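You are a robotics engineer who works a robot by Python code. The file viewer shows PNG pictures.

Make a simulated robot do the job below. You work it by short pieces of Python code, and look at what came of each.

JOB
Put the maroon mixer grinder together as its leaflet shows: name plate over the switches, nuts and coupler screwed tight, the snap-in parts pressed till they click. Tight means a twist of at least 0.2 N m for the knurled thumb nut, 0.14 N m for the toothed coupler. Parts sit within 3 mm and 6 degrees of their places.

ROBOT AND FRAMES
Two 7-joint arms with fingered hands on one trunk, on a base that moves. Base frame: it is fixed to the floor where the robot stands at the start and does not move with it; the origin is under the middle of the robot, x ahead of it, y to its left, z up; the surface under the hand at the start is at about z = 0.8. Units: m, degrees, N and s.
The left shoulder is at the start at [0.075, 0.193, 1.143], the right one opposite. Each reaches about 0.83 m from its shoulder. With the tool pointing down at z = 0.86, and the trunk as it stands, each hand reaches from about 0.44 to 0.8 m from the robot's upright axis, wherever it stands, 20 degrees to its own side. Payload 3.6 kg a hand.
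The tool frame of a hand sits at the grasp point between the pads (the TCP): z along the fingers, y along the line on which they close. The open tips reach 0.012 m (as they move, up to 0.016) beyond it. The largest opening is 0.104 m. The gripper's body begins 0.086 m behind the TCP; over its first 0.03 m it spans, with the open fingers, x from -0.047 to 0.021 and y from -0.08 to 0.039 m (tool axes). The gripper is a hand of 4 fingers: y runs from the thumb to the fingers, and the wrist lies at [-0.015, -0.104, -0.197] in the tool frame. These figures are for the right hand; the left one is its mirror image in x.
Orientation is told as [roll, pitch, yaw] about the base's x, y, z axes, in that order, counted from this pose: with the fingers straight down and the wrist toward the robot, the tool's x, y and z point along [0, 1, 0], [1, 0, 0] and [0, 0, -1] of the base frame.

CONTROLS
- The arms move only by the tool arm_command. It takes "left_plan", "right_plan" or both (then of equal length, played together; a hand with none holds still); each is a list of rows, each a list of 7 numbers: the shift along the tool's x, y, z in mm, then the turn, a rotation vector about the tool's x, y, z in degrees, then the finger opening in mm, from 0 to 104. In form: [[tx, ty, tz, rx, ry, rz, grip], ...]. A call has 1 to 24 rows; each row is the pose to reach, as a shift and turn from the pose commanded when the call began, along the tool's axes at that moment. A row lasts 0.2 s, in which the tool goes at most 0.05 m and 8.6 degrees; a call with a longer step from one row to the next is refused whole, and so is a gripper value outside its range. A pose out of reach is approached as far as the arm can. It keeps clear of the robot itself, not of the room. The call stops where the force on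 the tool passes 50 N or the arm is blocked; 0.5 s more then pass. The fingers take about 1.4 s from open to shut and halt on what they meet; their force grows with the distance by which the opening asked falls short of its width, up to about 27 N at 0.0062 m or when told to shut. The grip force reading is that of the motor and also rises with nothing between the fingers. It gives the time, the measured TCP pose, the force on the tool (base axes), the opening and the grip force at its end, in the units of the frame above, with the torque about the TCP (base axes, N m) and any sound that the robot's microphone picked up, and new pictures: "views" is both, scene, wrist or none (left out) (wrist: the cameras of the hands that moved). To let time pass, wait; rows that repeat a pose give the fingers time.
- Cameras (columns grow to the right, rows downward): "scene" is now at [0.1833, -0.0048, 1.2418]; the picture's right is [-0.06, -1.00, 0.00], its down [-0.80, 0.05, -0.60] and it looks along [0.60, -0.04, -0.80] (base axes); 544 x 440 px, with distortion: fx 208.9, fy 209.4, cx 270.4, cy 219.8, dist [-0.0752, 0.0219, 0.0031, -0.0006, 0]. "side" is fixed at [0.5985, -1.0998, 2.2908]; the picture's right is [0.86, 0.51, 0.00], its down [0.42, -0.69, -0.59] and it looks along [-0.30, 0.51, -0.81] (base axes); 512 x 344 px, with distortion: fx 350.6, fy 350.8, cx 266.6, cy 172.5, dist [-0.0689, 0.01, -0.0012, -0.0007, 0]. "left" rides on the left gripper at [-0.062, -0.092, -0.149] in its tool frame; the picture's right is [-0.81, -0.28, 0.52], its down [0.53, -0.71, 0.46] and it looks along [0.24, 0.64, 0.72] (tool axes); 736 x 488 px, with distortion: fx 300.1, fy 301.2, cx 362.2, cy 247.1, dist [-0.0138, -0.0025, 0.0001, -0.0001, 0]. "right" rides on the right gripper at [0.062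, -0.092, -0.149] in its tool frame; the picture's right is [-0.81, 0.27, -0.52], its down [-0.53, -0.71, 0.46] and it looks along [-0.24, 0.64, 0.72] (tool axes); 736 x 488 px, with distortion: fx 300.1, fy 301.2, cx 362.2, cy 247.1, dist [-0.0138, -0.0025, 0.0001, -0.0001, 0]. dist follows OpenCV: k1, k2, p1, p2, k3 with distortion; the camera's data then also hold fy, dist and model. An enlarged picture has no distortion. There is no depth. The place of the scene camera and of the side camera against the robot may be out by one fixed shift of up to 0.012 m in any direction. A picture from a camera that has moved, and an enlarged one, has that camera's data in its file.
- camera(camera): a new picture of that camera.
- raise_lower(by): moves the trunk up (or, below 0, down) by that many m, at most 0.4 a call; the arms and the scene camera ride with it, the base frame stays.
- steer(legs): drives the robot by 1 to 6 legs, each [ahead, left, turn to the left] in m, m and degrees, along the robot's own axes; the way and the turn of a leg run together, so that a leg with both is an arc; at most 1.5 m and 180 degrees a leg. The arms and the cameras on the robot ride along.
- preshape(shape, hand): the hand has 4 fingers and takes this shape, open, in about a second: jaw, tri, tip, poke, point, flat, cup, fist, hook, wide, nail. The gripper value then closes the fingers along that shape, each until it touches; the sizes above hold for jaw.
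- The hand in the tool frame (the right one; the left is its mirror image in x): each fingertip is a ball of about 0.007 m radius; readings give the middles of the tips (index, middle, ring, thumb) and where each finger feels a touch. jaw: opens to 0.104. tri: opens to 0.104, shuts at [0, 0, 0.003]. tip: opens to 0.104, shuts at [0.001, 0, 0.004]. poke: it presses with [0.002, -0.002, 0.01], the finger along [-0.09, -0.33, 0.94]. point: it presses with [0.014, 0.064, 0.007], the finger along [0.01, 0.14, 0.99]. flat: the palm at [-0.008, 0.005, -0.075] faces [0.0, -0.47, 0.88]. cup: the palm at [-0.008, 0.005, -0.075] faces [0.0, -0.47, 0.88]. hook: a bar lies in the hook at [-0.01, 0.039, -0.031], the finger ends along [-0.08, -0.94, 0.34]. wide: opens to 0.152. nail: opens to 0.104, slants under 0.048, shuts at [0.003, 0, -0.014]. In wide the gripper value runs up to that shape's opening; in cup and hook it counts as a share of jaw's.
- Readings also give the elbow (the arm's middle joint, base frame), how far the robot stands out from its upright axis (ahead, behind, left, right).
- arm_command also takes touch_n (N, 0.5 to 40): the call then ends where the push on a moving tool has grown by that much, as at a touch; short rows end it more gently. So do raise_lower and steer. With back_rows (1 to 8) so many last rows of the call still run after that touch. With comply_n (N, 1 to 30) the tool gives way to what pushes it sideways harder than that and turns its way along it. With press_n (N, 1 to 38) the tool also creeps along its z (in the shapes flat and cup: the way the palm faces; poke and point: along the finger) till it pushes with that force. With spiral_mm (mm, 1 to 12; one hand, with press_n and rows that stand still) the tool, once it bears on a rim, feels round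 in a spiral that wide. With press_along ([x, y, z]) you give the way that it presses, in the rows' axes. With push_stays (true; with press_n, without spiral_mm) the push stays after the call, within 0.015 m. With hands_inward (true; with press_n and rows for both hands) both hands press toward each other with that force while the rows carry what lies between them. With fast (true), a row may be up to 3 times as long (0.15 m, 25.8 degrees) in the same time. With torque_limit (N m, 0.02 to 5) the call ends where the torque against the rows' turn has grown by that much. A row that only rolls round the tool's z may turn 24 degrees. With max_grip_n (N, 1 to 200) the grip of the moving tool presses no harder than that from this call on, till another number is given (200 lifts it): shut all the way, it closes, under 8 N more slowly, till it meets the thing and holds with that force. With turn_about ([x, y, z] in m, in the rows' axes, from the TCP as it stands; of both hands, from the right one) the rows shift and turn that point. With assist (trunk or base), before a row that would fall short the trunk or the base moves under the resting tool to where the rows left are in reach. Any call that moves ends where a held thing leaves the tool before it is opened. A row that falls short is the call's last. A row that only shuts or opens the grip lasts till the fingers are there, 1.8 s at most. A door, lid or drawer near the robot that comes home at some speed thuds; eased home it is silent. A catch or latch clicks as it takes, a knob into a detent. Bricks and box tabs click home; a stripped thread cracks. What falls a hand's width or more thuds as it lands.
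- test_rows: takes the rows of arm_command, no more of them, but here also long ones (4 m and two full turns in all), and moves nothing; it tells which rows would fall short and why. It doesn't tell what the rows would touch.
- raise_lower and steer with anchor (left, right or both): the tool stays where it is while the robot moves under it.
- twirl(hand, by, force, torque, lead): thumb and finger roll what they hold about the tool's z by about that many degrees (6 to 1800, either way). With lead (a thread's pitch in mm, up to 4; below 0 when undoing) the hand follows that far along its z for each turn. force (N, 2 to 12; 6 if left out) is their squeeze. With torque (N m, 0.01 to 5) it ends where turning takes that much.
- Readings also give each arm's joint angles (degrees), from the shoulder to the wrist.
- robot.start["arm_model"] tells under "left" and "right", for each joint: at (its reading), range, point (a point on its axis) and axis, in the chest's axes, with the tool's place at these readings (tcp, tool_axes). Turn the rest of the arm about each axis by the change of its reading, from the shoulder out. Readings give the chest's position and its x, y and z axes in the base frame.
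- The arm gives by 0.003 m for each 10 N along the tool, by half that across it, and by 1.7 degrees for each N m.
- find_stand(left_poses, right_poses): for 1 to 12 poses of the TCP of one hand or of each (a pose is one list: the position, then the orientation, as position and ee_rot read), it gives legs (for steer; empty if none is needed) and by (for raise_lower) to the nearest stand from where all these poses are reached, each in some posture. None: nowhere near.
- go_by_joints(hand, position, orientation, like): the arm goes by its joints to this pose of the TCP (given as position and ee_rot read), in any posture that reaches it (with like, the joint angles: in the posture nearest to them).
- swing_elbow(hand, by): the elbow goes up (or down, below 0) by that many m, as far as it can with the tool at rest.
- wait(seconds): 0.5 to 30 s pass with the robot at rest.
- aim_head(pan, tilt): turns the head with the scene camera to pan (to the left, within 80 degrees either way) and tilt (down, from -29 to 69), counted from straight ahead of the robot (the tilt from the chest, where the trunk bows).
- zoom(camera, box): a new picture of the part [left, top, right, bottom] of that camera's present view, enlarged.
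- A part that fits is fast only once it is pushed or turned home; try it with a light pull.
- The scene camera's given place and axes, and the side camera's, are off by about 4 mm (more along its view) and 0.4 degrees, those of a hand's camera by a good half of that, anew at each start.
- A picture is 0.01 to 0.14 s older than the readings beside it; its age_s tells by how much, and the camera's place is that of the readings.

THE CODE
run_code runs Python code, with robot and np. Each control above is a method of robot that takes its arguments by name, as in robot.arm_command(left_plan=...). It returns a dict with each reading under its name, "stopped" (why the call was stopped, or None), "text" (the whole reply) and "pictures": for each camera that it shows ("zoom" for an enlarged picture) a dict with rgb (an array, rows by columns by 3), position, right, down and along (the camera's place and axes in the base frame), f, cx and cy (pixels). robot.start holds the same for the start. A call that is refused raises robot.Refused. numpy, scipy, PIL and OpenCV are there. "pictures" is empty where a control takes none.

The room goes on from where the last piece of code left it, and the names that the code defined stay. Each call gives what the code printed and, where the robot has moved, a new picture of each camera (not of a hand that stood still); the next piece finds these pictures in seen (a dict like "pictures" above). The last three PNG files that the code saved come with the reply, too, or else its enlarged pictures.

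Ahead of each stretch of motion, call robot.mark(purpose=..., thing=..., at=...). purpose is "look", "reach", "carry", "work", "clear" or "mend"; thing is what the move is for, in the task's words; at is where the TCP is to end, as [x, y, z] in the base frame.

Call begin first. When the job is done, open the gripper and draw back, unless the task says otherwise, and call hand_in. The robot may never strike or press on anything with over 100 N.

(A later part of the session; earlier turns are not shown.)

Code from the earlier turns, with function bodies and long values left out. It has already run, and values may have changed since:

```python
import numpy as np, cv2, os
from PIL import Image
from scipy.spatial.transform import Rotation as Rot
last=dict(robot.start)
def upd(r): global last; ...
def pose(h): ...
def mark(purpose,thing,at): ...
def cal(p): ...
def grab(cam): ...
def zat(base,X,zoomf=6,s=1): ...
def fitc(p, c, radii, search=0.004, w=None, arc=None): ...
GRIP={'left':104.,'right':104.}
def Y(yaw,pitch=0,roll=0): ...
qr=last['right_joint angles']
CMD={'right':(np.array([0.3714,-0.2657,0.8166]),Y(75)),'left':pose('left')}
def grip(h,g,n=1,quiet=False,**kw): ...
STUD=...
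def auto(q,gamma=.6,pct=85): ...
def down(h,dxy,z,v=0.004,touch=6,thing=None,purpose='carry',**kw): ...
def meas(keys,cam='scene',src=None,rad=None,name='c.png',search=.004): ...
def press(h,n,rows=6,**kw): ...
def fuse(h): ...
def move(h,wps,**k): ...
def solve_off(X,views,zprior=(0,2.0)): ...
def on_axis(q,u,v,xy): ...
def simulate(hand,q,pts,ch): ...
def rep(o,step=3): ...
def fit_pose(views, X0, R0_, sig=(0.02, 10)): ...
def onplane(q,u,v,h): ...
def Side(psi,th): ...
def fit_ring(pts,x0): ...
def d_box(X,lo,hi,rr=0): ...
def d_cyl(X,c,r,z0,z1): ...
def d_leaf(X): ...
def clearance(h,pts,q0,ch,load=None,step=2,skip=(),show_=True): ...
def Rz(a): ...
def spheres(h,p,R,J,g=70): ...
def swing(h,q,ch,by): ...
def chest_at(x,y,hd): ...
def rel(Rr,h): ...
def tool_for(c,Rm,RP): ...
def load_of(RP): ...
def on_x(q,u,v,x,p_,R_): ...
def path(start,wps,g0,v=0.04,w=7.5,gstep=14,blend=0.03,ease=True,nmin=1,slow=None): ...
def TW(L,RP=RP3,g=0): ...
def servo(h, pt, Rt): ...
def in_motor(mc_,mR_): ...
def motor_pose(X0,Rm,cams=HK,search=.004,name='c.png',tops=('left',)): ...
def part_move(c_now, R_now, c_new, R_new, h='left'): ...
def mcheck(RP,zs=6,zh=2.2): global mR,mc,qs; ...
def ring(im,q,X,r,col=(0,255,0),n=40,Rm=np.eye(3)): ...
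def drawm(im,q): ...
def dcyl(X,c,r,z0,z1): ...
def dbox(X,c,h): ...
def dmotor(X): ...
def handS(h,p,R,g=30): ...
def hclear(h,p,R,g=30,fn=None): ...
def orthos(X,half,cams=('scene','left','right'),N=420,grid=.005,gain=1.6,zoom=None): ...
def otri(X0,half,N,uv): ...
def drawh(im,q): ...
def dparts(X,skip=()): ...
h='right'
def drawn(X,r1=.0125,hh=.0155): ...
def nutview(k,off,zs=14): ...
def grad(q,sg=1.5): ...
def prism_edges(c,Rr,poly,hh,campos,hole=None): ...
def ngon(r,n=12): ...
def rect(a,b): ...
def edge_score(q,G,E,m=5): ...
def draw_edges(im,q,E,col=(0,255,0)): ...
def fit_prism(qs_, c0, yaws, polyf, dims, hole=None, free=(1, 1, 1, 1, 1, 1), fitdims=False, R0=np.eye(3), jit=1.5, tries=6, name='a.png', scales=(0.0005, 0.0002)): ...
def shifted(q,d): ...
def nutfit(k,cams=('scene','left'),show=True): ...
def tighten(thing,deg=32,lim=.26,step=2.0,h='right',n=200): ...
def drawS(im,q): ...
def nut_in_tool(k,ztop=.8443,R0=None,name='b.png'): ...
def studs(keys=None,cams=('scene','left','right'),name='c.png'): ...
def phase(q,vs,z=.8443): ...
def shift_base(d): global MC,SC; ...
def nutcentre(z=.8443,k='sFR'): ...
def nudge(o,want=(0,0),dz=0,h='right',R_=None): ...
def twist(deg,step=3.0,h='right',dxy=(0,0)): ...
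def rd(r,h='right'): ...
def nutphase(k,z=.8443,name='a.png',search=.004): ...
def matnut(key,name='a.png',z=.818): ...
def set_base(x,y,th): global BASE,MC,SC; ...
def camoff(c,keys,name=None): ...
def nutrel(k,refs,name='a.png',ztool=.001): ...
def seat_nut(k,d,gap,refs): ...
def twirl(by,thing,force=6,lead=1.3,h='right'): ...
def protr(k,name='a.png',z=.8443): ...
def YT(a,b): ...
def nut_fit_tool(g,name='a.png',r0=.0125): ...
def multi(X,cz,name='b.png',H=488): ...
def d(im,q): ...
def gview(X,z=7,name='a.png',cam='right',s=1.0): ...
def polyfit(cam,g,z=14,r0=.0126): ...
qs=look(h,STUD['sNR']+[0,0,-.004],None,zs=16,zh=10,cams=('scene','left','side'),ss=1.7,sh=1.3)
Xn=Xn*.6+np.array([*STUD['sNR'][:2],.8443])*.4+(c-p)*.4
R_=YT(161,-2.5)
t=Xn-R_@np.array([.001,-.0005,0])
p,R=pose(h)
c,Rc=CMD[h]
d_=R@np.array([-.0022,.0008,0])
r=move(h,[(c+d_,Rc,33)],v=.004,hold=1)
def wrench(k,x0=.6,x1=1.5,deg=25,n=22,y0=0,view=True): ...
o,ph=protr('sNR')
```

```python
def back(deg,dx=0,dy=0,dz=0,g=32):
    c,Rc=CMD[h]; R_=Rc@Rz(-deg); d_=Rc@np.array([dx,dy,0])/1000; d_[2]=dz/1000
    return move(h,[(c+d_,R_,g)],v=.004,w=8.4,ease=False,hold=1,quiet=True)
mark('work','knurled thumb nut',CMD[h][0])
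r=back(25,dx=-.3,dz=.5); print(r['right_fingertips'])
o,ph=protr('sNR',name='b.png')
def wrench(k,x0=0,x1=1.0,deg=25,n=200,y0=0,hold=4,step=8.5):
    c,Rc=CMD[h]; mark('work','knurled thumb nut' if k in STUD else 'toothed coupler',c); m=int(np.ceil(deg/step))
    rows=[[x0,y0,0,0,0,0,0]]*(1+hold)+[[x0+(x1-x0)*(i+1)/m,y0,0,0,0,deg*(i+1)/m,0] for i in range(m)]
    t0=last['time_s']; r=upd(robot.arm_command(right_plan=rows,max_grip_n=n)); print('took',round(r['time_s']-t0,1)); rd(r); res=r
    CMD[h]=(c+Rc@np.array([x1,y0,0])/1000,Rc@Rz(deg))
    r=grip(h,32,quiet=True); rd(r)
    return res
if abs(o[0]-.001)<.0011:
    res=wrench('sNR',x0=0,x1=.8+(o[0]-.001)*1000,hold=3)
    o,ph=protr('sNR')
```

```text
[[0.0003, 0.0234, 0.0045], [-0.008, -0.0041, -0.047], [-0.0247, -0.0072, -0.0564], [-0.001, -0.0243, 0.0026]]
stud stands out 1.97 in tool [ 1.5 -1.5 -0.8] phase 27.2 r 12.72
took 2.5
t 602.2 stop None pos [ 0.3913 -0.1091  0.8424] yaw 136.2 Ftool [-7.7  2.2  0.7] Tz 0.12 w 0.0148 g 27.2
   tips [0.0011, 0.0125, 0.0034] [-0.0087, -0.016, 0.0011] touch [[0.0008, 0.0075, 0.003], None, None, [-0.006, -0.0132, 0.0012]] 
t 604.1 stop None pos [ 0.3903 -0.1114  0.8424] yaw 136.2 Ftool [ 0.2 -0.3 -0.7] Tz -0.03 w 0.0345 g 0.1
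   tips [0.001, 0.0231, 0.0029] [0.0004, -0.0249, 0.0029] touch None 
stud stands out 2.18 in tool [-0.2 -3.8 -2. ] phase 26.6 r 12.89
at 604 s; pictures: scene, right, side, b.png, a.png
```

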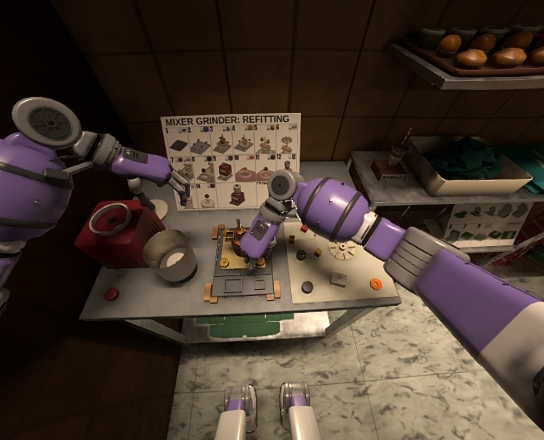

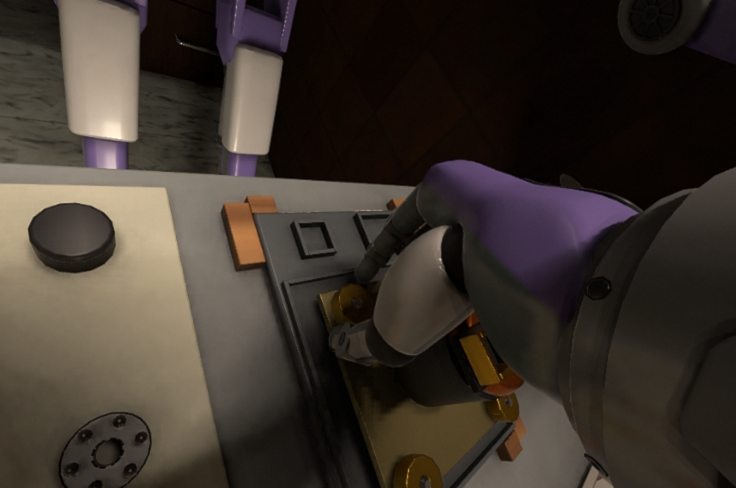

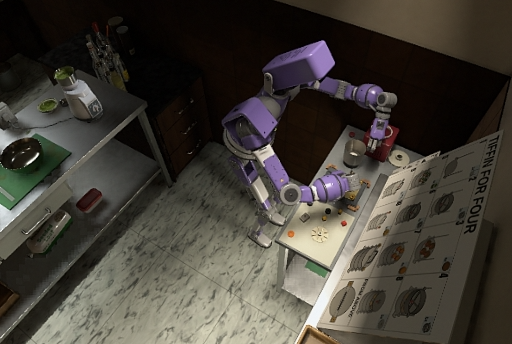

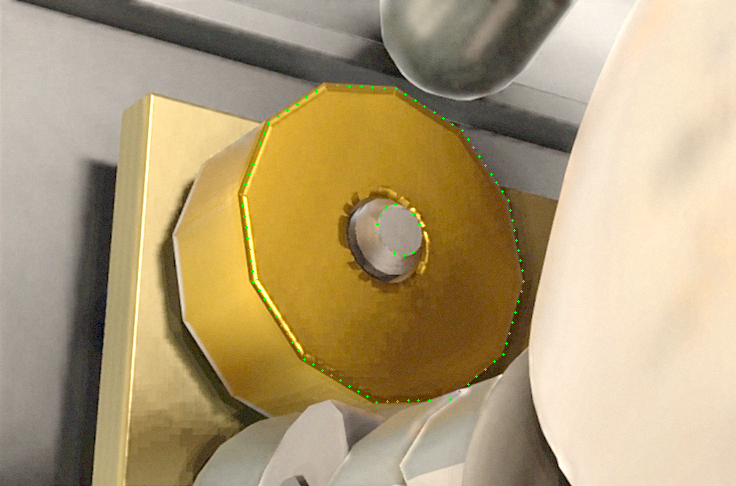

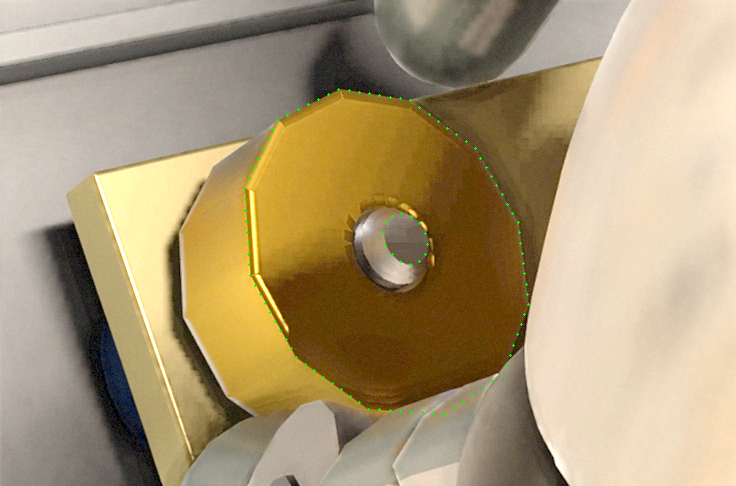

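```python
p,R=pose(h); c,Rc=CMD[h]; Xn=p+R@o; print(Xn,STUD['sNR'],c,p)
R_=YT(150,-2); t=Xn-R_@np.array([.001,-.0005,0]); t[2]=c[2]
mark('work','knurled thumb nut',t)
r=move(h,[(t*.7+.3*np.array([t[0]+c[0]-p[0],t[1]+c[1]-p[1],t[2]]),R_,32)],v=.004,w=8,hold=1)
o,ph=protr('sNR')
```

```text
[ 0.3932 -0.1139  0.8443] [ 0.3924 -0.1157  0.8467] [ 0.3913 -0.1144  0.843 ] [ 0.3903 -0.1114  0.8424]
t=605.3 stop=None pos=[0.3939, -0.1144, 0.844] rot=[-2.1, -0.1, 150.3] F=[0.2, 0.4, -0.3] T=[-0.04, -0.02, -0.01] w=0.0338 g=0.1
   q=[66.6, 14.9, -64.6, 72.9, 85.6, -93.6, -100.9] elbow=[0.2836, -0.3631, 1.0668]
   > right joints allow a turn about the tool's z of: [190.0, -100.0]
   meas-cmd [ 0.4 -0.7  1. ]
stud stands out 1.94 in tool [-0.2  2.8 -0.3] phase 26.3 r 12.87
at 605 s; pictures: scene, right, side, a.png
```

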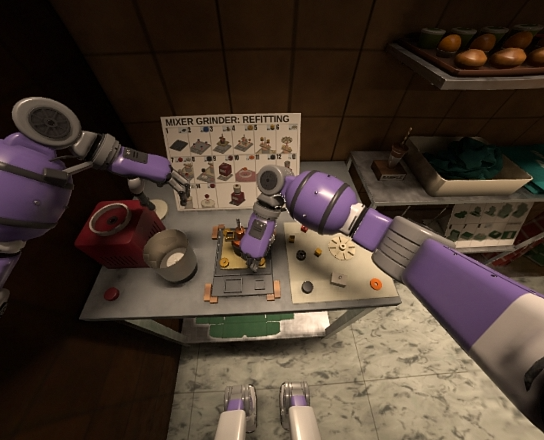

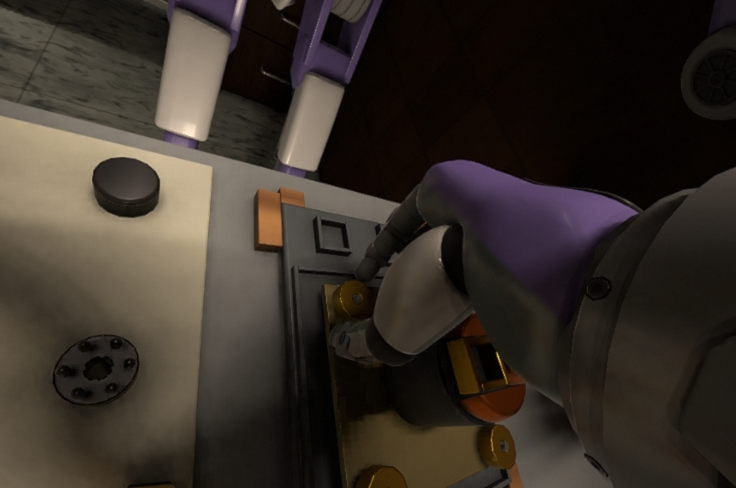

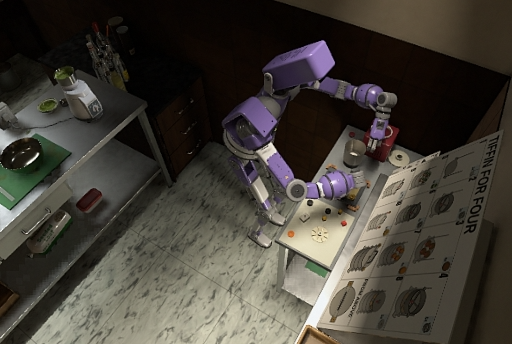

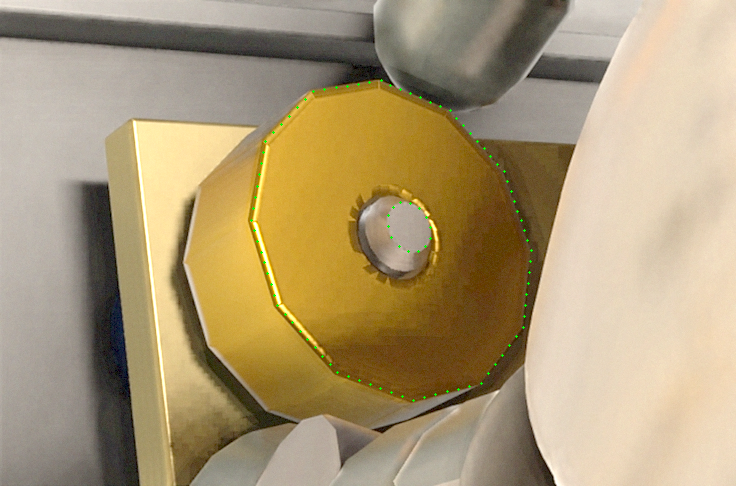

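```python
p,R=pose(h); c,Rc=CMD[h]; d_=R@np.array([-.0003,.0015,0]); d_[2]=-.0007
r=move(h,[(c+d_,Rc,32)],v=.004,hold=1,quiet=True,max_grip_n=200)
o,ph=protr('sNR',name='b.png')
r=twirl(150,'knurled thumb nut',force=12,lead=0)
o,ph=protr('sNR')
```

```text
stud stands out 1.89 in tool [ 2.  -0.6 -0.3] phase 25.9 r 12.73
t=613.0 stop=it turns too hard, or the strokes slip, at about 0.23 N m pos=[0.3911, -0.1115, 0.8436] rot=[-1.9, -0.1, 149.9] F=[-0.2, -0.4, -0.2] T=[-0.03, 0.0, 0.01] w=0.0284 g=0.1
   q=[66.4, 14.8, -64.6, 73.3, 85.4, -93.6, -100.1] elbow=[0.2836, -0.3631, 1.0668]
   > fingers rolled: 56.0
   > strokes: 2
   > stopped: it turns too hard, or the strokes slip, at about 0.23 N m
[[0.0003, 0.0194, 0.0043], [-0.0081, -0.002, -0.0508], [-0.025, -0.0063, -0.0594], [0.0011, -0.024, 0.0033]]
stud stands out 1.89 in tool [ 1.9 -2.9 -0.8] phase 12.1 r 12.64
at 613 s; pictures: scene, right, side, b.png, a.png
```

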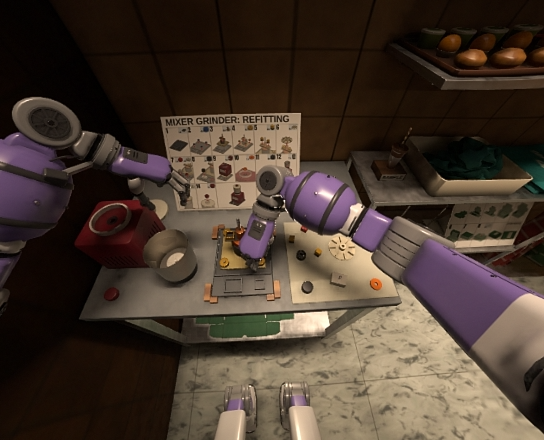

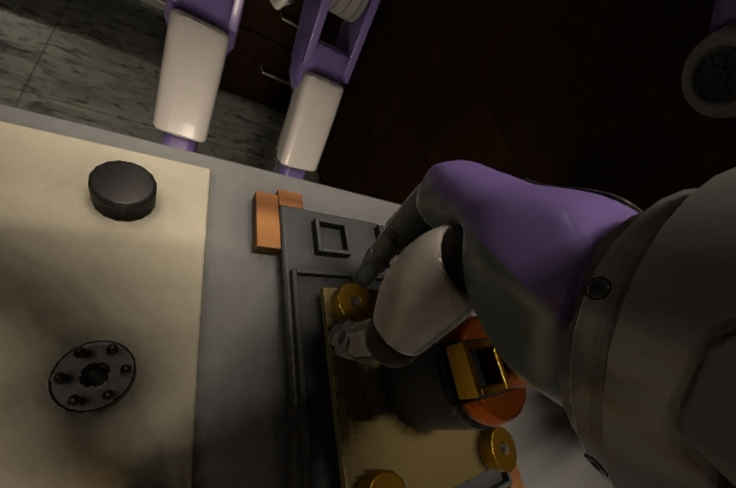

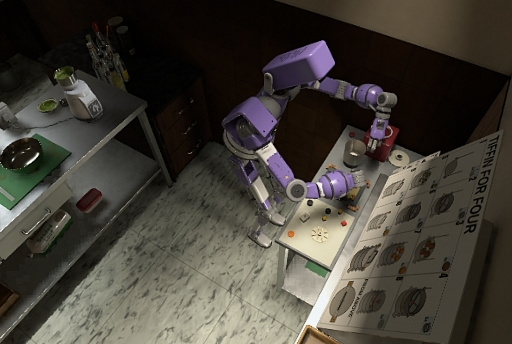

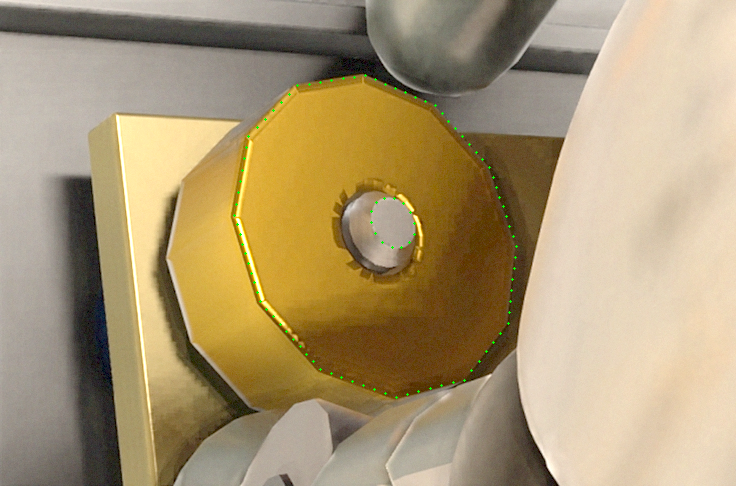

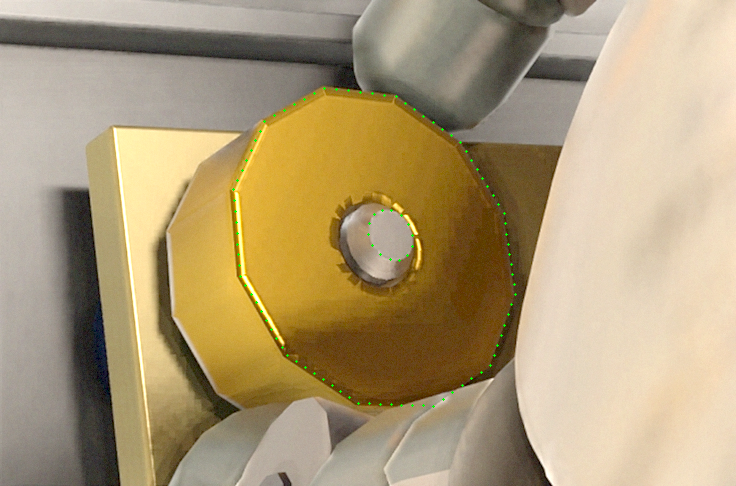

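```python
def reyaw(k,a,tilt,o,want=(.0012,-.0004),dz=0,gain=.65):
    p,R=pose(h); c,Rc=CMD[h]; R_=YT(a,tilt); d_=R@np.array([o[0]-want[0],o[1]-want[1],0])*gain; d_[2]=dz
    mark('work','knurled thumb nut',c+d_)
    r=move(h,[(c+d_,Rot.from_matrix(R_@R.T@Rc).as_matrix(),32)],v=.004,w=8,hold=1,quiet=True)
    return protr(k,name='b.png')
o,ph=reyaw('sNR',142,-2,o,dz=-.0005)
r=twirl(150,'knurled thumb nut',force=12,lead=0)
o,ph=protr('sNR')
```

```text
stud stands out 1.63 in tool [ 0.6  0.4 -1.9] phase 11.1 r 12.98
t=626.9 stop=None pos=[0.393, -0.1138, 0.8425] rot=[-1.9, -0.1, 142.1] F=[0.6, -0.2, 0.0] T=[-0.01, 0.0, -0.01] w=0.0269 g=0.1
   q=[64.5, 17.0, -62.7, 76.3, 84.7, -90.1, -93.8] elbow=[0.2757, -0.374, 1.0609]
   > fingers rolled: 153.0
   > strokes: 5
[[0.0061, 0.0194, 0.0043], [-0.0081, -0.0038, -0.051], [-0.0247, -0.0061, -0.0582], [-0.0068, -0.0211, 0.0029]]
stud stands out 2.19 in tool [ 1.   0.2 -1.8] phase 10.3 r 12.87
at 627 s; pictures: scene, right, side, b.png, a.png
```

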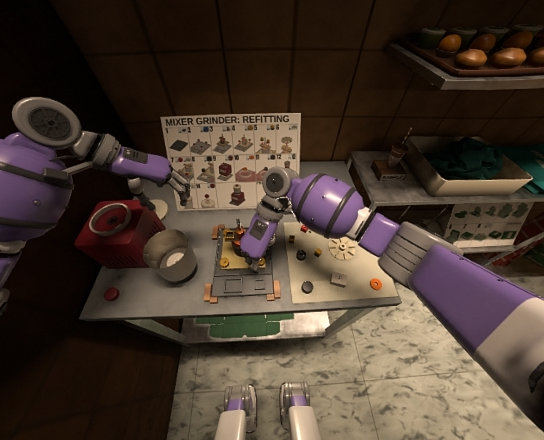

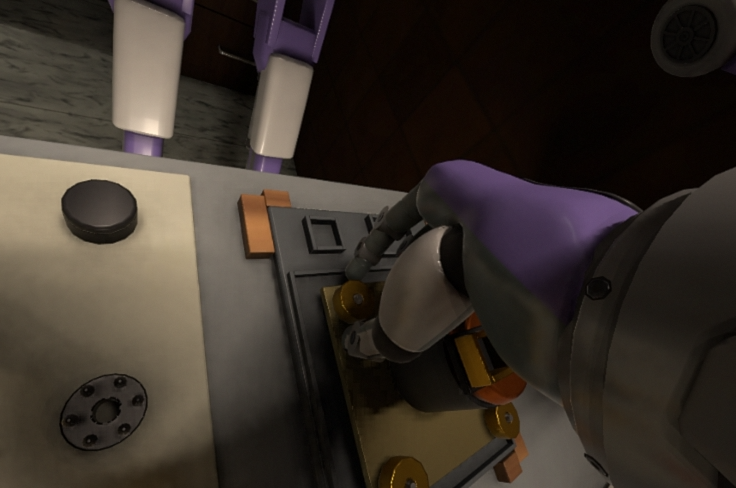

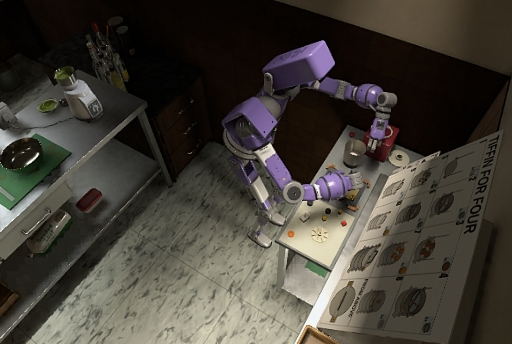

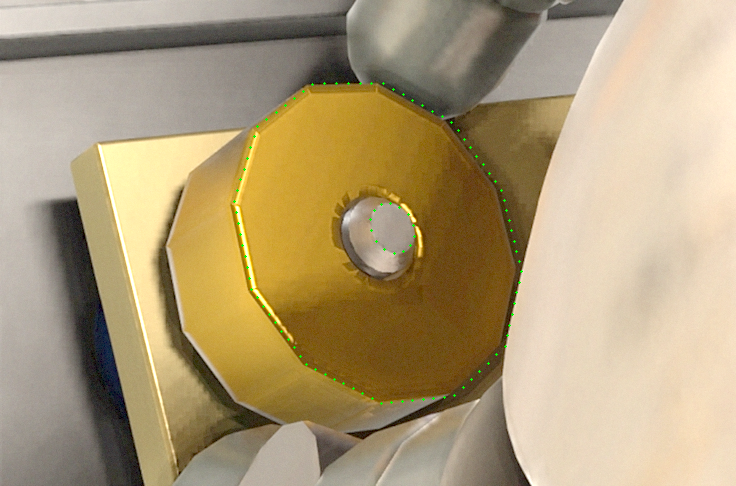

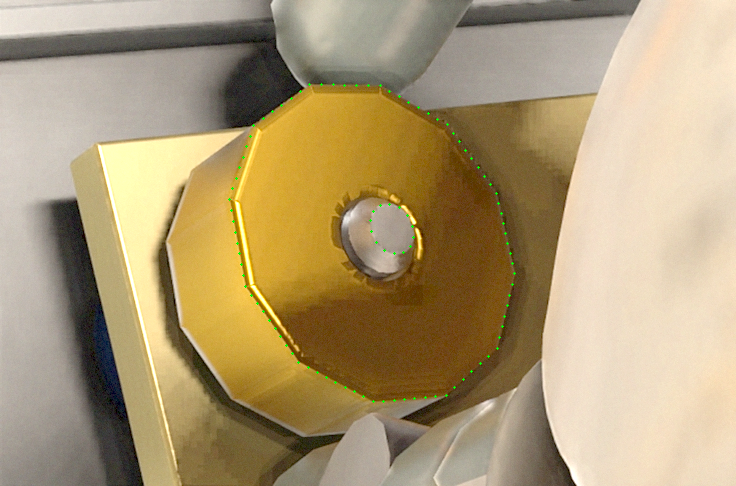

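```python
p,R=pose(h)
for a in (174,170,160,150,140): print(a,[(lambda c:(round(c[0]*1000,1),c[1]))(hclear(h,p,YT(a,b),26)) for b in (0,-2,-4)])
r=grip(h,33,quiet=True)
o,ph=reyaw('sNR',172.5,-3,o,want=(.0008,-.0006),gain=.5); print(last['right_fingertips'],last['right_wrist_force'])
multi([.425,-.12,.9],(('scene',8),('left',4.5),('side',10)),name='c.png',H=420)
```

```text
174 [(-3.5, 'thenar'), (-1.8, 'thenar'), (-0.1, 'thenar')]
170 [(-0.7, 'thenar'), (1.0, 'thenar'), (2.7, 'thenar')]
160 [(5.5, 'palm'), (7.7, 'thenar'), (9.3, 'thenar')]
150 [(5.3, 'ringt'), (6.6, 'ringt'), (7.8, 'ringt')]
140 [(3.1, 'ringt'), (4.5, 'ringt'), (5.9, 'ringt')]
stud stands out 2.26 in tool [ 1.7 -0.5 -2.5] phase 10.8 r 12.7
[[0.0002, 0.0237, 0.0043], [-0.008, -0.0043, -0.0483], [-0.0252, -0.0075, -0.0558], [0.0001, -0.0258, 0.0029]] [0.5, -0.1, 0.0]
at 629 s; pictures: scene, right, side, b.png, c.png
```

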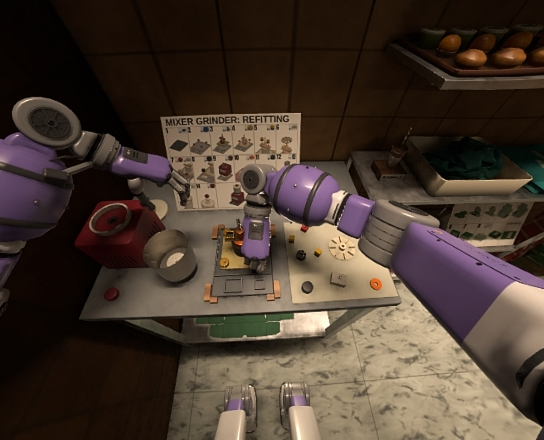

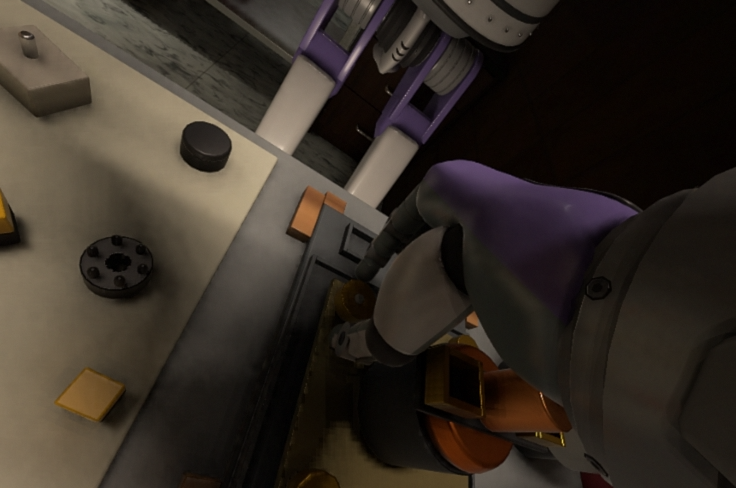

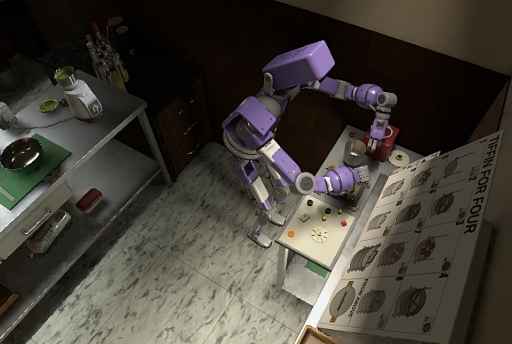

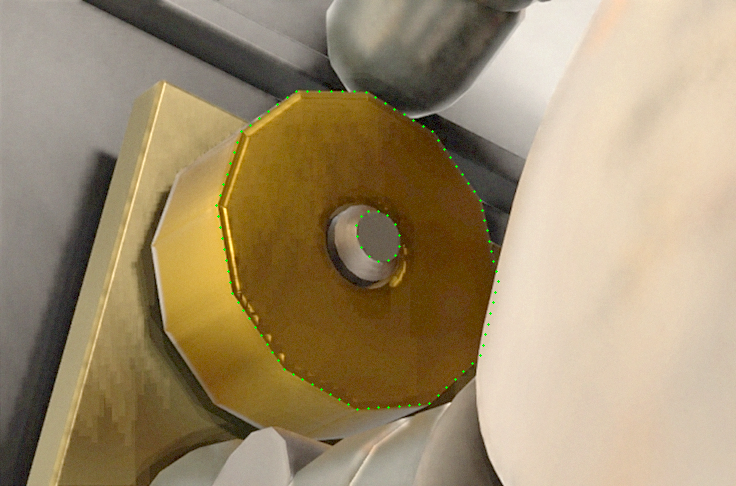

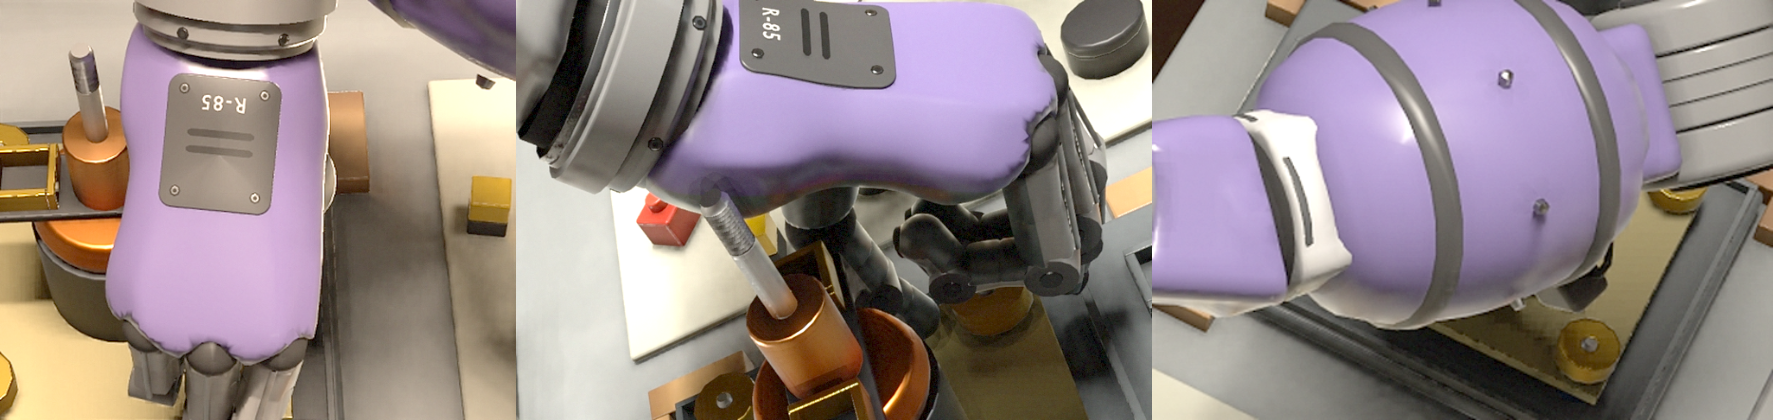

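```python
def tipx(k):
    p,R=pose('right'); g=STUD[k].copy(); q=cal(zat(grab('right'),g,8)); X=fitc(q,g,[.002,.003],.006); d=R.T@(X-q['position']); o_=R.T@(q['position']-p); v=o_+d*(-.004-o_[2])/d[2]
    print('   stud in tool',np.round(v*1000,1)); return v
v0=tipx('sNR')
mark('work','knurled thumb nut',pose(h)[0])
r=grip(h,0,n=4,quiet=True,max_grip_n=19); rd(r)
for i in range(4):
    Fx=(pose(h)[1].T@last['right_wrist_force'])[0]
    if abs(Fx)>5.5: break
    r=twist(6,step=6,dxy=(0,0))
    if r['right_ft_torque'][2]>.27: break
v=tipx('sNR')
o,ph=protr('sNR')
```

```text
stud in tool [ 1.9 -1.  -4. ]
t 630.9 stop None pos [ 0.3913 -0.1137  0.8412] yaw 172.4 Ftool [2.  1.5 0.8] Tz 0.0 w 0.0176 g 19.0
   tips [0.0001, 0.0166, 0.004] [0.0, -0.0172, 0.0014] touch [[-0.0001, 0.0123, 0.0053], None, None, [-0.0017, -0.012, 0.0017]] 
t 631.6 stop None pos [ 0.3909 -0.114   0.8412] yaw 166.6 Ftool [ 3.4 -0.5 -0.8] Tz 0.05 w 0.0172 g 18.7
   tips [-0.0004, 0.015, 0.0032] [-0.0021, -0.0171, 0.0016] touch [[0.0003, 0.0111, 0.0042], None, None, [-0.0021, -0.0125, 0.0017]] 
t 632.3 stop None pos [ 0.3909 -0.1135  0.8415] yaw 160.7 Ftool [ 3.   0.5 -0.4] Tz 0.1 w 0.0167 g 19.0
   tips [-0.0004, 0.015, 0.0032] [-0.0021, -0.0171, 0.0016] touch [[0.0004, 0.0106, 0.0043], None, None, [-0.0018, -0.0121, 0.0019]] 
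t 633.1 stop None pos [ 0.3941 -0.1118  0.8418] yaw 154.6 Ftool [-1.6 -0.2  0.8] Tz -0.05 w 0.0219 g 18.8
   tips [0.0143, 0.0131, 0.0046] [-0.0009, -0.0167, 0.0021] touch [[0.0118, 0.0091, 0.0031], None, None, [0.0013, -0.012, 0.003]] 
t 633.8 stop None pos [ 0.3866 -0.1184  0.8405] yaw 148.6 Ftool [14.6  7.2 -0.4] Tz 0.02 w 0.0137 g 18.9
   tips [0.0012, 0.0072, 0.0006] [0.0085, -0.0012, -0.0024] touch [[0.0013, 0.0037, 0.0005], None, None, None] 
   stud in tool [-3.8 -9.5 -4. ]
stud stands out 3.83 in tool [-5.5 -1.8 -3.6] phase 18.6 r 12.34
at 634 s; pictures: scene, right, side, a.png
```

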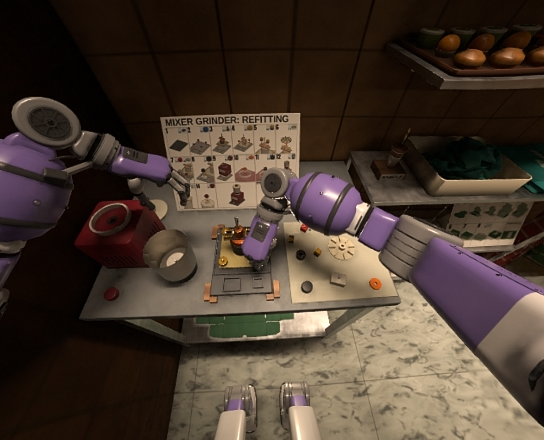

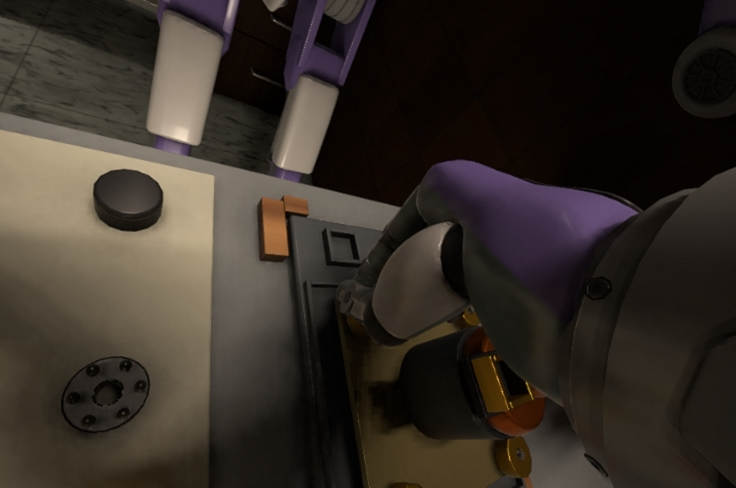

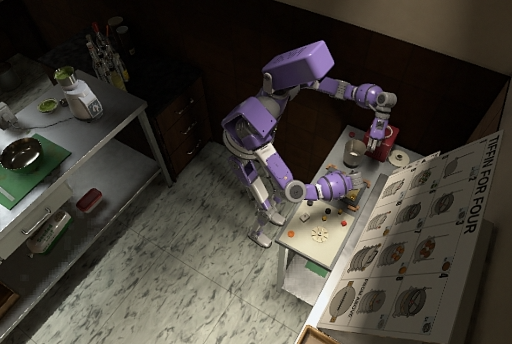

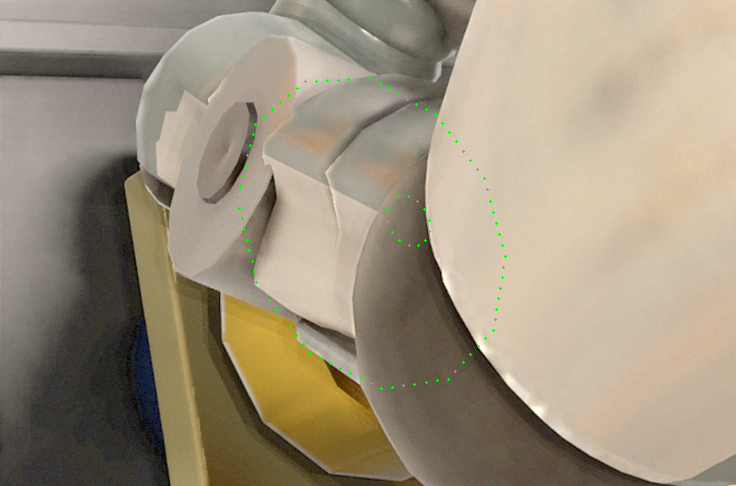

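```python
c,Rc=CMD[h]; p,R=pose(h); print(c,p)
mark('mend','knurled thumb nut',c+[-.003,-.003,.02])
r=move(h,[(c+(p-c)*[1,1,0]*1.2+[0,0,.004],Rc,10),(c+(p-c)*[1,1,0]+[0,0,.018],Rc,32)],v=.012,gstep=22,ease=False,blend=.002,hold=1); rd(r)
o_=studs(cams=('scene','left'),name='b.png')
o,ph=protr('sNR')
```

```text
[ 0.3927 -0.1139  0.8422] [ 0.3866 -0.1184  0.8405]
t=635.1 stop=None pos=[0.3872, -0.1176, 0.8593] rot=[-2.9, -1.1, 148.5] F=[0.4, 1.0, -0.7] T=[-0.04, 0.02, 0.01] w=0.0314 g=0.1
   q=[68.0, 18.7, -66.4, 78.4, 89.9, -91.5, -97.3] elbow=[0.2852, -0.3821, 1.0765]
   > right joints allow a turn about the tool's z of: [210.0, -110.0]
   meas-cmd [ 0.6  0.8 -0.9]
t 635.1 stop None pos [ 0.3872 -0.1176  0.8593] yaw 148.5 Ftool [-1.   0.2  0.8] Tz 0.01 w 0.0314 g 0.1
   tips [-0.0001, 0.0232, 0.0037] [0.0, -0.0239, 0.0036] touch None 
scene {'sFL': (2.2, 0.4), 'sFR': (3.9, -1.1), 'sNL': (2.7, 2.7), 'sNR': (-0.0, 0.9)}
left {'sFL': (3.1, 4.5), 'sFR': (2.5, 4.4), 'sNL': (3.0, 3.8), 'sNR': (-0.7, -3.7)}
stud stands out 1.74 in tool [-8.1 -3.8 15.4] phase 6.4 r 11.94
at 635 s; pictures: scene, right, side, b.png, a.png
```

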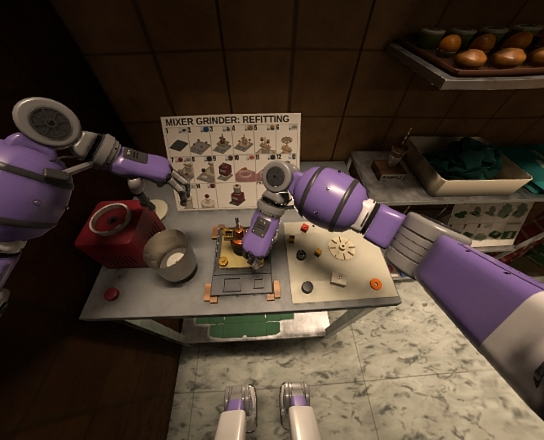

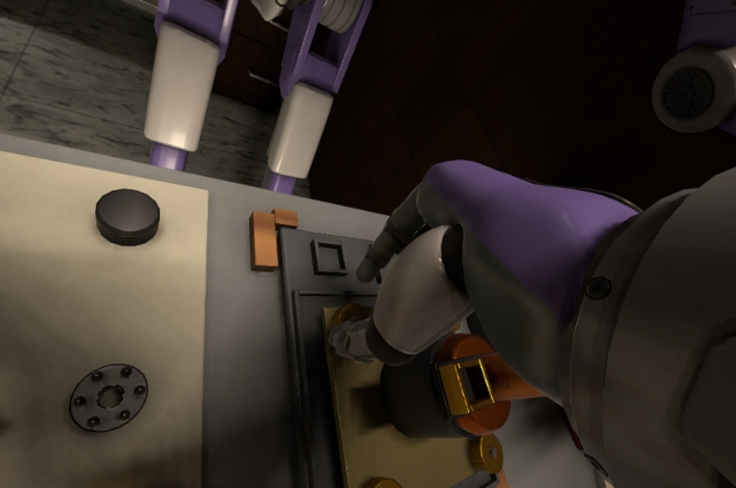

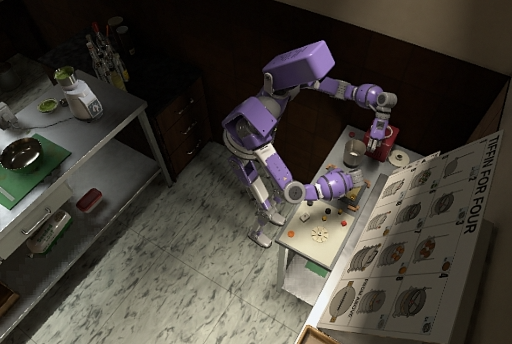

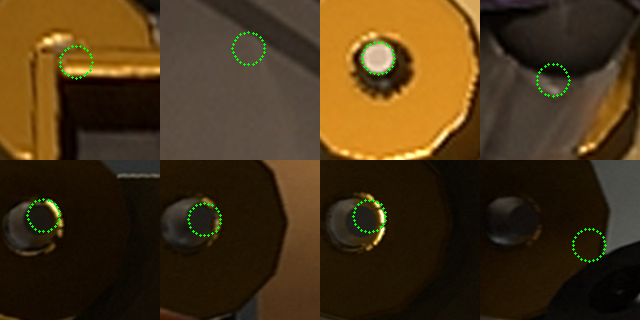

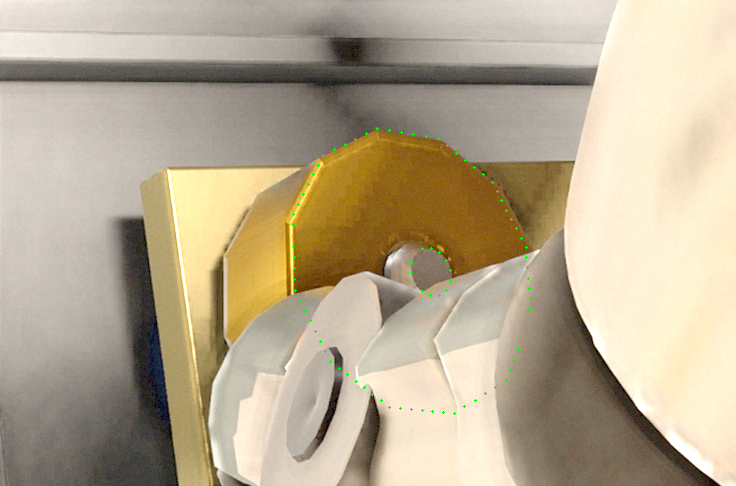

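```python
set_base(BASE[0]+.0029,BASE[1]+.0028,BASE[2]); print(STUD)
c,Rc=CMD[h]; R_=YT(163,-1); t=np.array([*STUD['sNR'][:2],.8605])-R_@np.array([.0008,-.0005,0])
for a in (175,165,150,135,120,110): print(a,hclear(h,t-[0,0,.009],Y(a),8))
mark('work','knurled thumb nut',t-[0,0,.006])
r=move(h,[(t,R_,26)],v=.008,w=8,hold=1)
o_=studs(keys=['sFL','sFR','sNL'],cams=('scene','left'),name=None)
o,ph=protr('sNR')
```

```text
{'sFL': array([ 0.4931, -0.0147,  0.8467]), 'sFR': array([ 0.4933, -0.1127,  0.8467]), 'sNL': array([ 0.3951, -0.0149,  0.8467]), 'sNR': array([ 0.3953, -0.1129,  0.8467])}
175 (-0.0034795849788351683, 'thenar')
165 (0.003115719097638669, 'thenar')
150 (0.006775478421928294, 'ringt')
135 (0.004017506062700616, 'ringt')
120 (-0.0005143501357145735, 'ringf')
110 (-0.005679431702692601, 'ringf')
t=636.4 stop=None pos=[0.3952, -0.1123, 0.8626] rot=[-0.8, -0.1, 163.0] F=[-0.2, 0.4, 0.8] T=[0.0, -0.04, -0.01] w=0.0261 g=0.0
   q=[72.6, 11.4, -70.3, 68.7, 89.1, -99.4, -109.0] elbow=[0.3046, -0.3422, 1.0909]
   > right joints allow a turn about the tool's z of: [220.0, -90.0]
   meas-cmd [ 0.2 -0.3  2.1]
scene {'sFL': (-0.5, -2.5), 'sFR': (-2.5, -4.4), 'sNL': (-0.2, -0.1)}
left {'sFL': (-0.4, 2.2), 'sFR': (0.3, 1.9), 'sNL': (-0.5, 1.7)}
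stud stands out 1.78 in tool [-0.8  1.2 18.3] phase 5.9 r 12.77
at 636 s; pictures: scene, right, side, a.png
```

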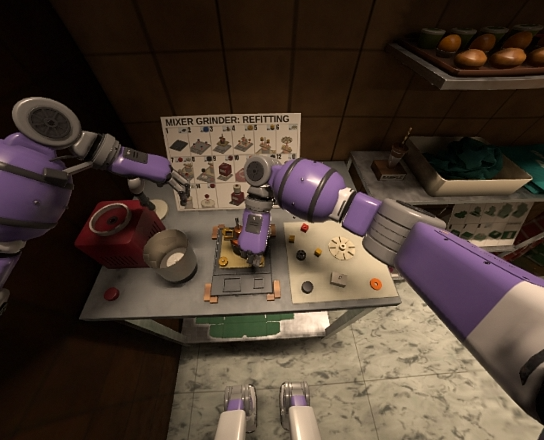

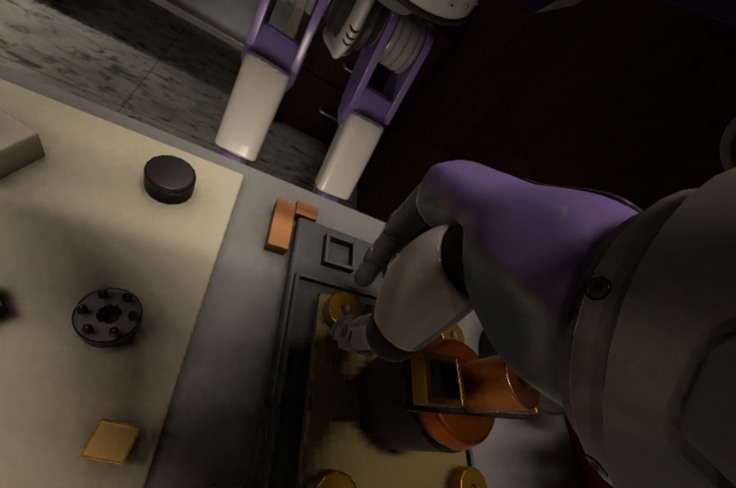

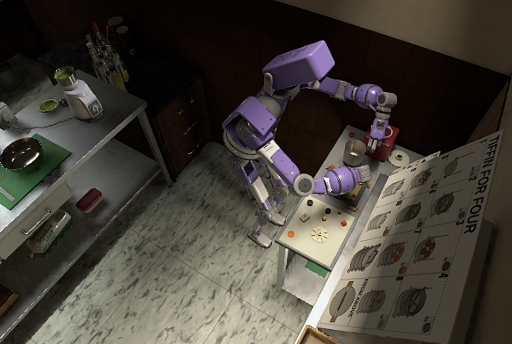

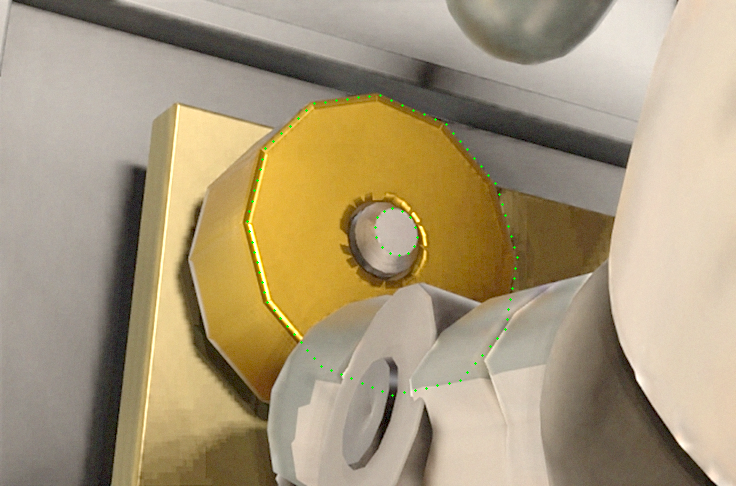

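```python
import inspect
print(pose('right'), pose('left'))
print({k:v for k,v in last.items() if k not in('text','pictures')})
```

```text
(array([ 0.3952, -0.1123,  0.8626]), array([[-0.2924, -0.9563,  0.0024],
       [-0.9562,  0.2924,  0.0139],
       [-0.014 ,  0.0017, -0.9999]])) (array([0.4623, 0.0926, 1.0093]), array([[ 0.9681,  0.2504,  0.0067],
       [ 0.2503, -0.9681,  0.0089],
       [ 0.0087, -0.007 , -0.9999]]))
{'stopped': None, 'time_s': 636.4, 'left_position': [0.4623, 0.0926, 1.0093], 'left_ee_rot': [0.5, 0.4, -75.5], 'left_wrist_force': [0.6, 0.5, -0.3], 'left_ft_torque': [-0.01, 0.0, 0.01], 'left_width': 0.054, 'left_grip_force': 0.0, 'left_shape': 'tri', 'left_fingertips': [[-0.0085, 0.0341, 0.0042], [0.0077, 0.0344, 0.0042], [0.0251, -0.0073, -0.0555], [0.0009, -0.0354, 0.0027]], 'left_joint angles': [53.5, 43.2, -19.6, 101.1, 81.9, -92.2, -43.4], 'left_elbow': [0.2045, 0.2808, 1.0843], 'right_position': [0.3952, -0.1123, 0.8626], 'right_ee_rot': [-0.8, -0.1, 163.0], 'right_wrist_force': [-0.2, 0.4, 0.8], 'right_ft_torque': [0.0, -0.04, -0.01], 'right_width': 0.0261, 'right_grip_force': 0.0, 'right_shape': 'tip', 'right_fingertips': [[0.0001, 0.0193, 0.0035], [-0.0085, -0.0043, -0.0467], [-0.025, -0.0076, -0.0553], [0.0001, -0.0201, 0.003]], 'right_joint angles': [72.6, 11.4, -70.3, 68.7, 89.1, -99.4, -109.0], 'right_elbow': [0.3046, -0.3422, 1.0909], 'trunk travel left (down, up)': [-0.486, 0.05], 'robot x, y, heading': [0.0048, -0.1145, -0.1], 'stands out': [0.558, 0.26, 0.476, 0.303], 'chest position': [0.0256, -0.1154, 1.2681], 'chest axes': [[0.9517, -0.0001, -0.3069], [0.0001, 1.0, 0.0], [0.3069, 0.0, 0.9517]], 'head pan, tilt': [-3.4, 53.0], 'arm_model': {'left': {'at': [85.84, 21.21, -26.13, 109.35, 29.78, -115.1, 34.06], 'range': [[-66.0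, 170.0], [-23.0, 147.0], [-147.0, 147.0], [2.0, 144.0], [-164.0, 164.0], [-115.0, 115.0], [-172.0, 172.0]], 'point': [[0.02, 0.1246, 0.0], [0.02, 0.1926, 0.0], [0.107, 0.2265, -0.0063], [0.3166, 0.2935, 0.0047], [0.3355, 0.2527, 0.0903], [0.3165, 0.1534, 0.258], [0.3671, 0.1534, 0.2365]], 'axis': [[0.0, -1.0, 0.0], [0.0725, 0.0, 0.9974], [-0.9298, -0.3618, 0.0676], [0.292, -0.837, -0.4628], [0.0967, 0.5073, -0.8563], [-0.2192, -0.8284, -0.5155], [-0.9202, 0.0, 0.3914]], 'slides': [False, False, False, False, False, False, False], 'tcp': [0.5055, 0.1384, 0.1393], 'tool_axes': [[0.0, 1.0, 0.0], [0.8664, 0.0, 0.4994], [0.4994, 0.0, -0.8664]]}, 'right': {'at': [92.47, 60.22, -29.6, 121.52, -113.53, 102.91, -137.16], 'range': [[-66.0, 170.0], [-23.0, 147.0], [-147.0, 147.0], [2.0, 144.0], [-164.0, 164.0], [-115.0, 115.0], [-172.0, 172.0]], 'point': [[0.02, -0.1246, 0.0], [0.02, -0.1926, 0.0], [0.0665, -0.2738, 0.002], [0.1862, -0.4562, 0.0326], [0.2113, -0.413, 0.1153], [0.2257, -0.2832, 0.2612], [0.2764, -0.2832, 0.2397]], 'axis': [[0.0, -1.0, 0.0], [0.0431, 0.0, -0.9991], [0.4963, -0.8679, 0.0214], [-0.7753, -0.4319, 0.4609], [0.0736, 0.6629, 0.7451], [-0.2657, 0.7331, -0.626], [0.9205, -0.0001, -0.3908]], 'slides': [False, False, False, False, False, False, False], 'tcp': [0.4148, -0.2682, 0.1426], 'tool_axes': [[0.0, 1.0, -0.0002], [0.8661, 0.0001, 0.4999], [0.4999, -0.0002, -0.8661]]}}, "right joints allow a turn about the tool's z of": [220.0, -90.0], 'left_mean force': [0.15, -0.13, -0.04], 'right_mean force': [-0.64, -0.06, 0.22], 'right_touch': [[0.0013, 0.0037, 0.0005], None, None, None], 'stopped in row 4 (right hand)': "the force on the tool changed by as much as was asked; the commanded pose now lies on the row's line, as far along as the tool got", 'stopped in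 row 3 (right hand)': "the force on the tool changed by as much as was asked; the commanded pose now lies on the row's line, as far along as the tool got", 'the right tool went since the first touch': [0.0008, 0.0003, 0.0], 'stopped in row 2 (right hand)': 'the held thing left the tool; the commanded pose is now the measured one', 'stopped in row 5 (right hand)': "the force on the tool changed by as much as was asked; the commanded pose now lies on the row's line, as far along as the tool got", "left joints allow a turn about the tool's z of": [150.0, -100.0], 'left_touch': [[-0.0079, 0.0449, -0.0018], [0.0079, 0.0466, -0.0095], None, [0.0001, -0.0375, -0.0126]], 'heard': 'thud', 'stopped in leg 1': 'the held thing left the tool; the commanded pose is now the measured one', 'fingers rolled': 153.0, 'strokes': 5, 'stopped in row 1 (right hand)': 'the held thing left the tool; the commanded pose is now the measured one'}
at 636 s; pictures: none, as the robot has not moved
```

```python
o,ph=protr('NR','a.png')
qs=grab('scene'); qr=grab('right')
Image.fromarray(qr['rgb']).save('b.png')
Image.fromarray(auto(zat(qs,np.array([.43,-.1,.85]),2.2))).save('c.png')
```

```text
Traceback (most recent call last):
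  File "code197", line 1, in <module>
    o,ph=protr('NR','a.png')
         ~~~~~^^^^^^^^^^^^^^
  File "code154", line 3, in protr
    g=np.array([*STUD[k][:2],z]); q=cal(zat(grab('right'),g,8)); X=fitc(q,g,[.0123],.004)
                 ~~~~^^^
KeyError: 'NR'
at 636 s; pictures: none, as the robot has not moved
```

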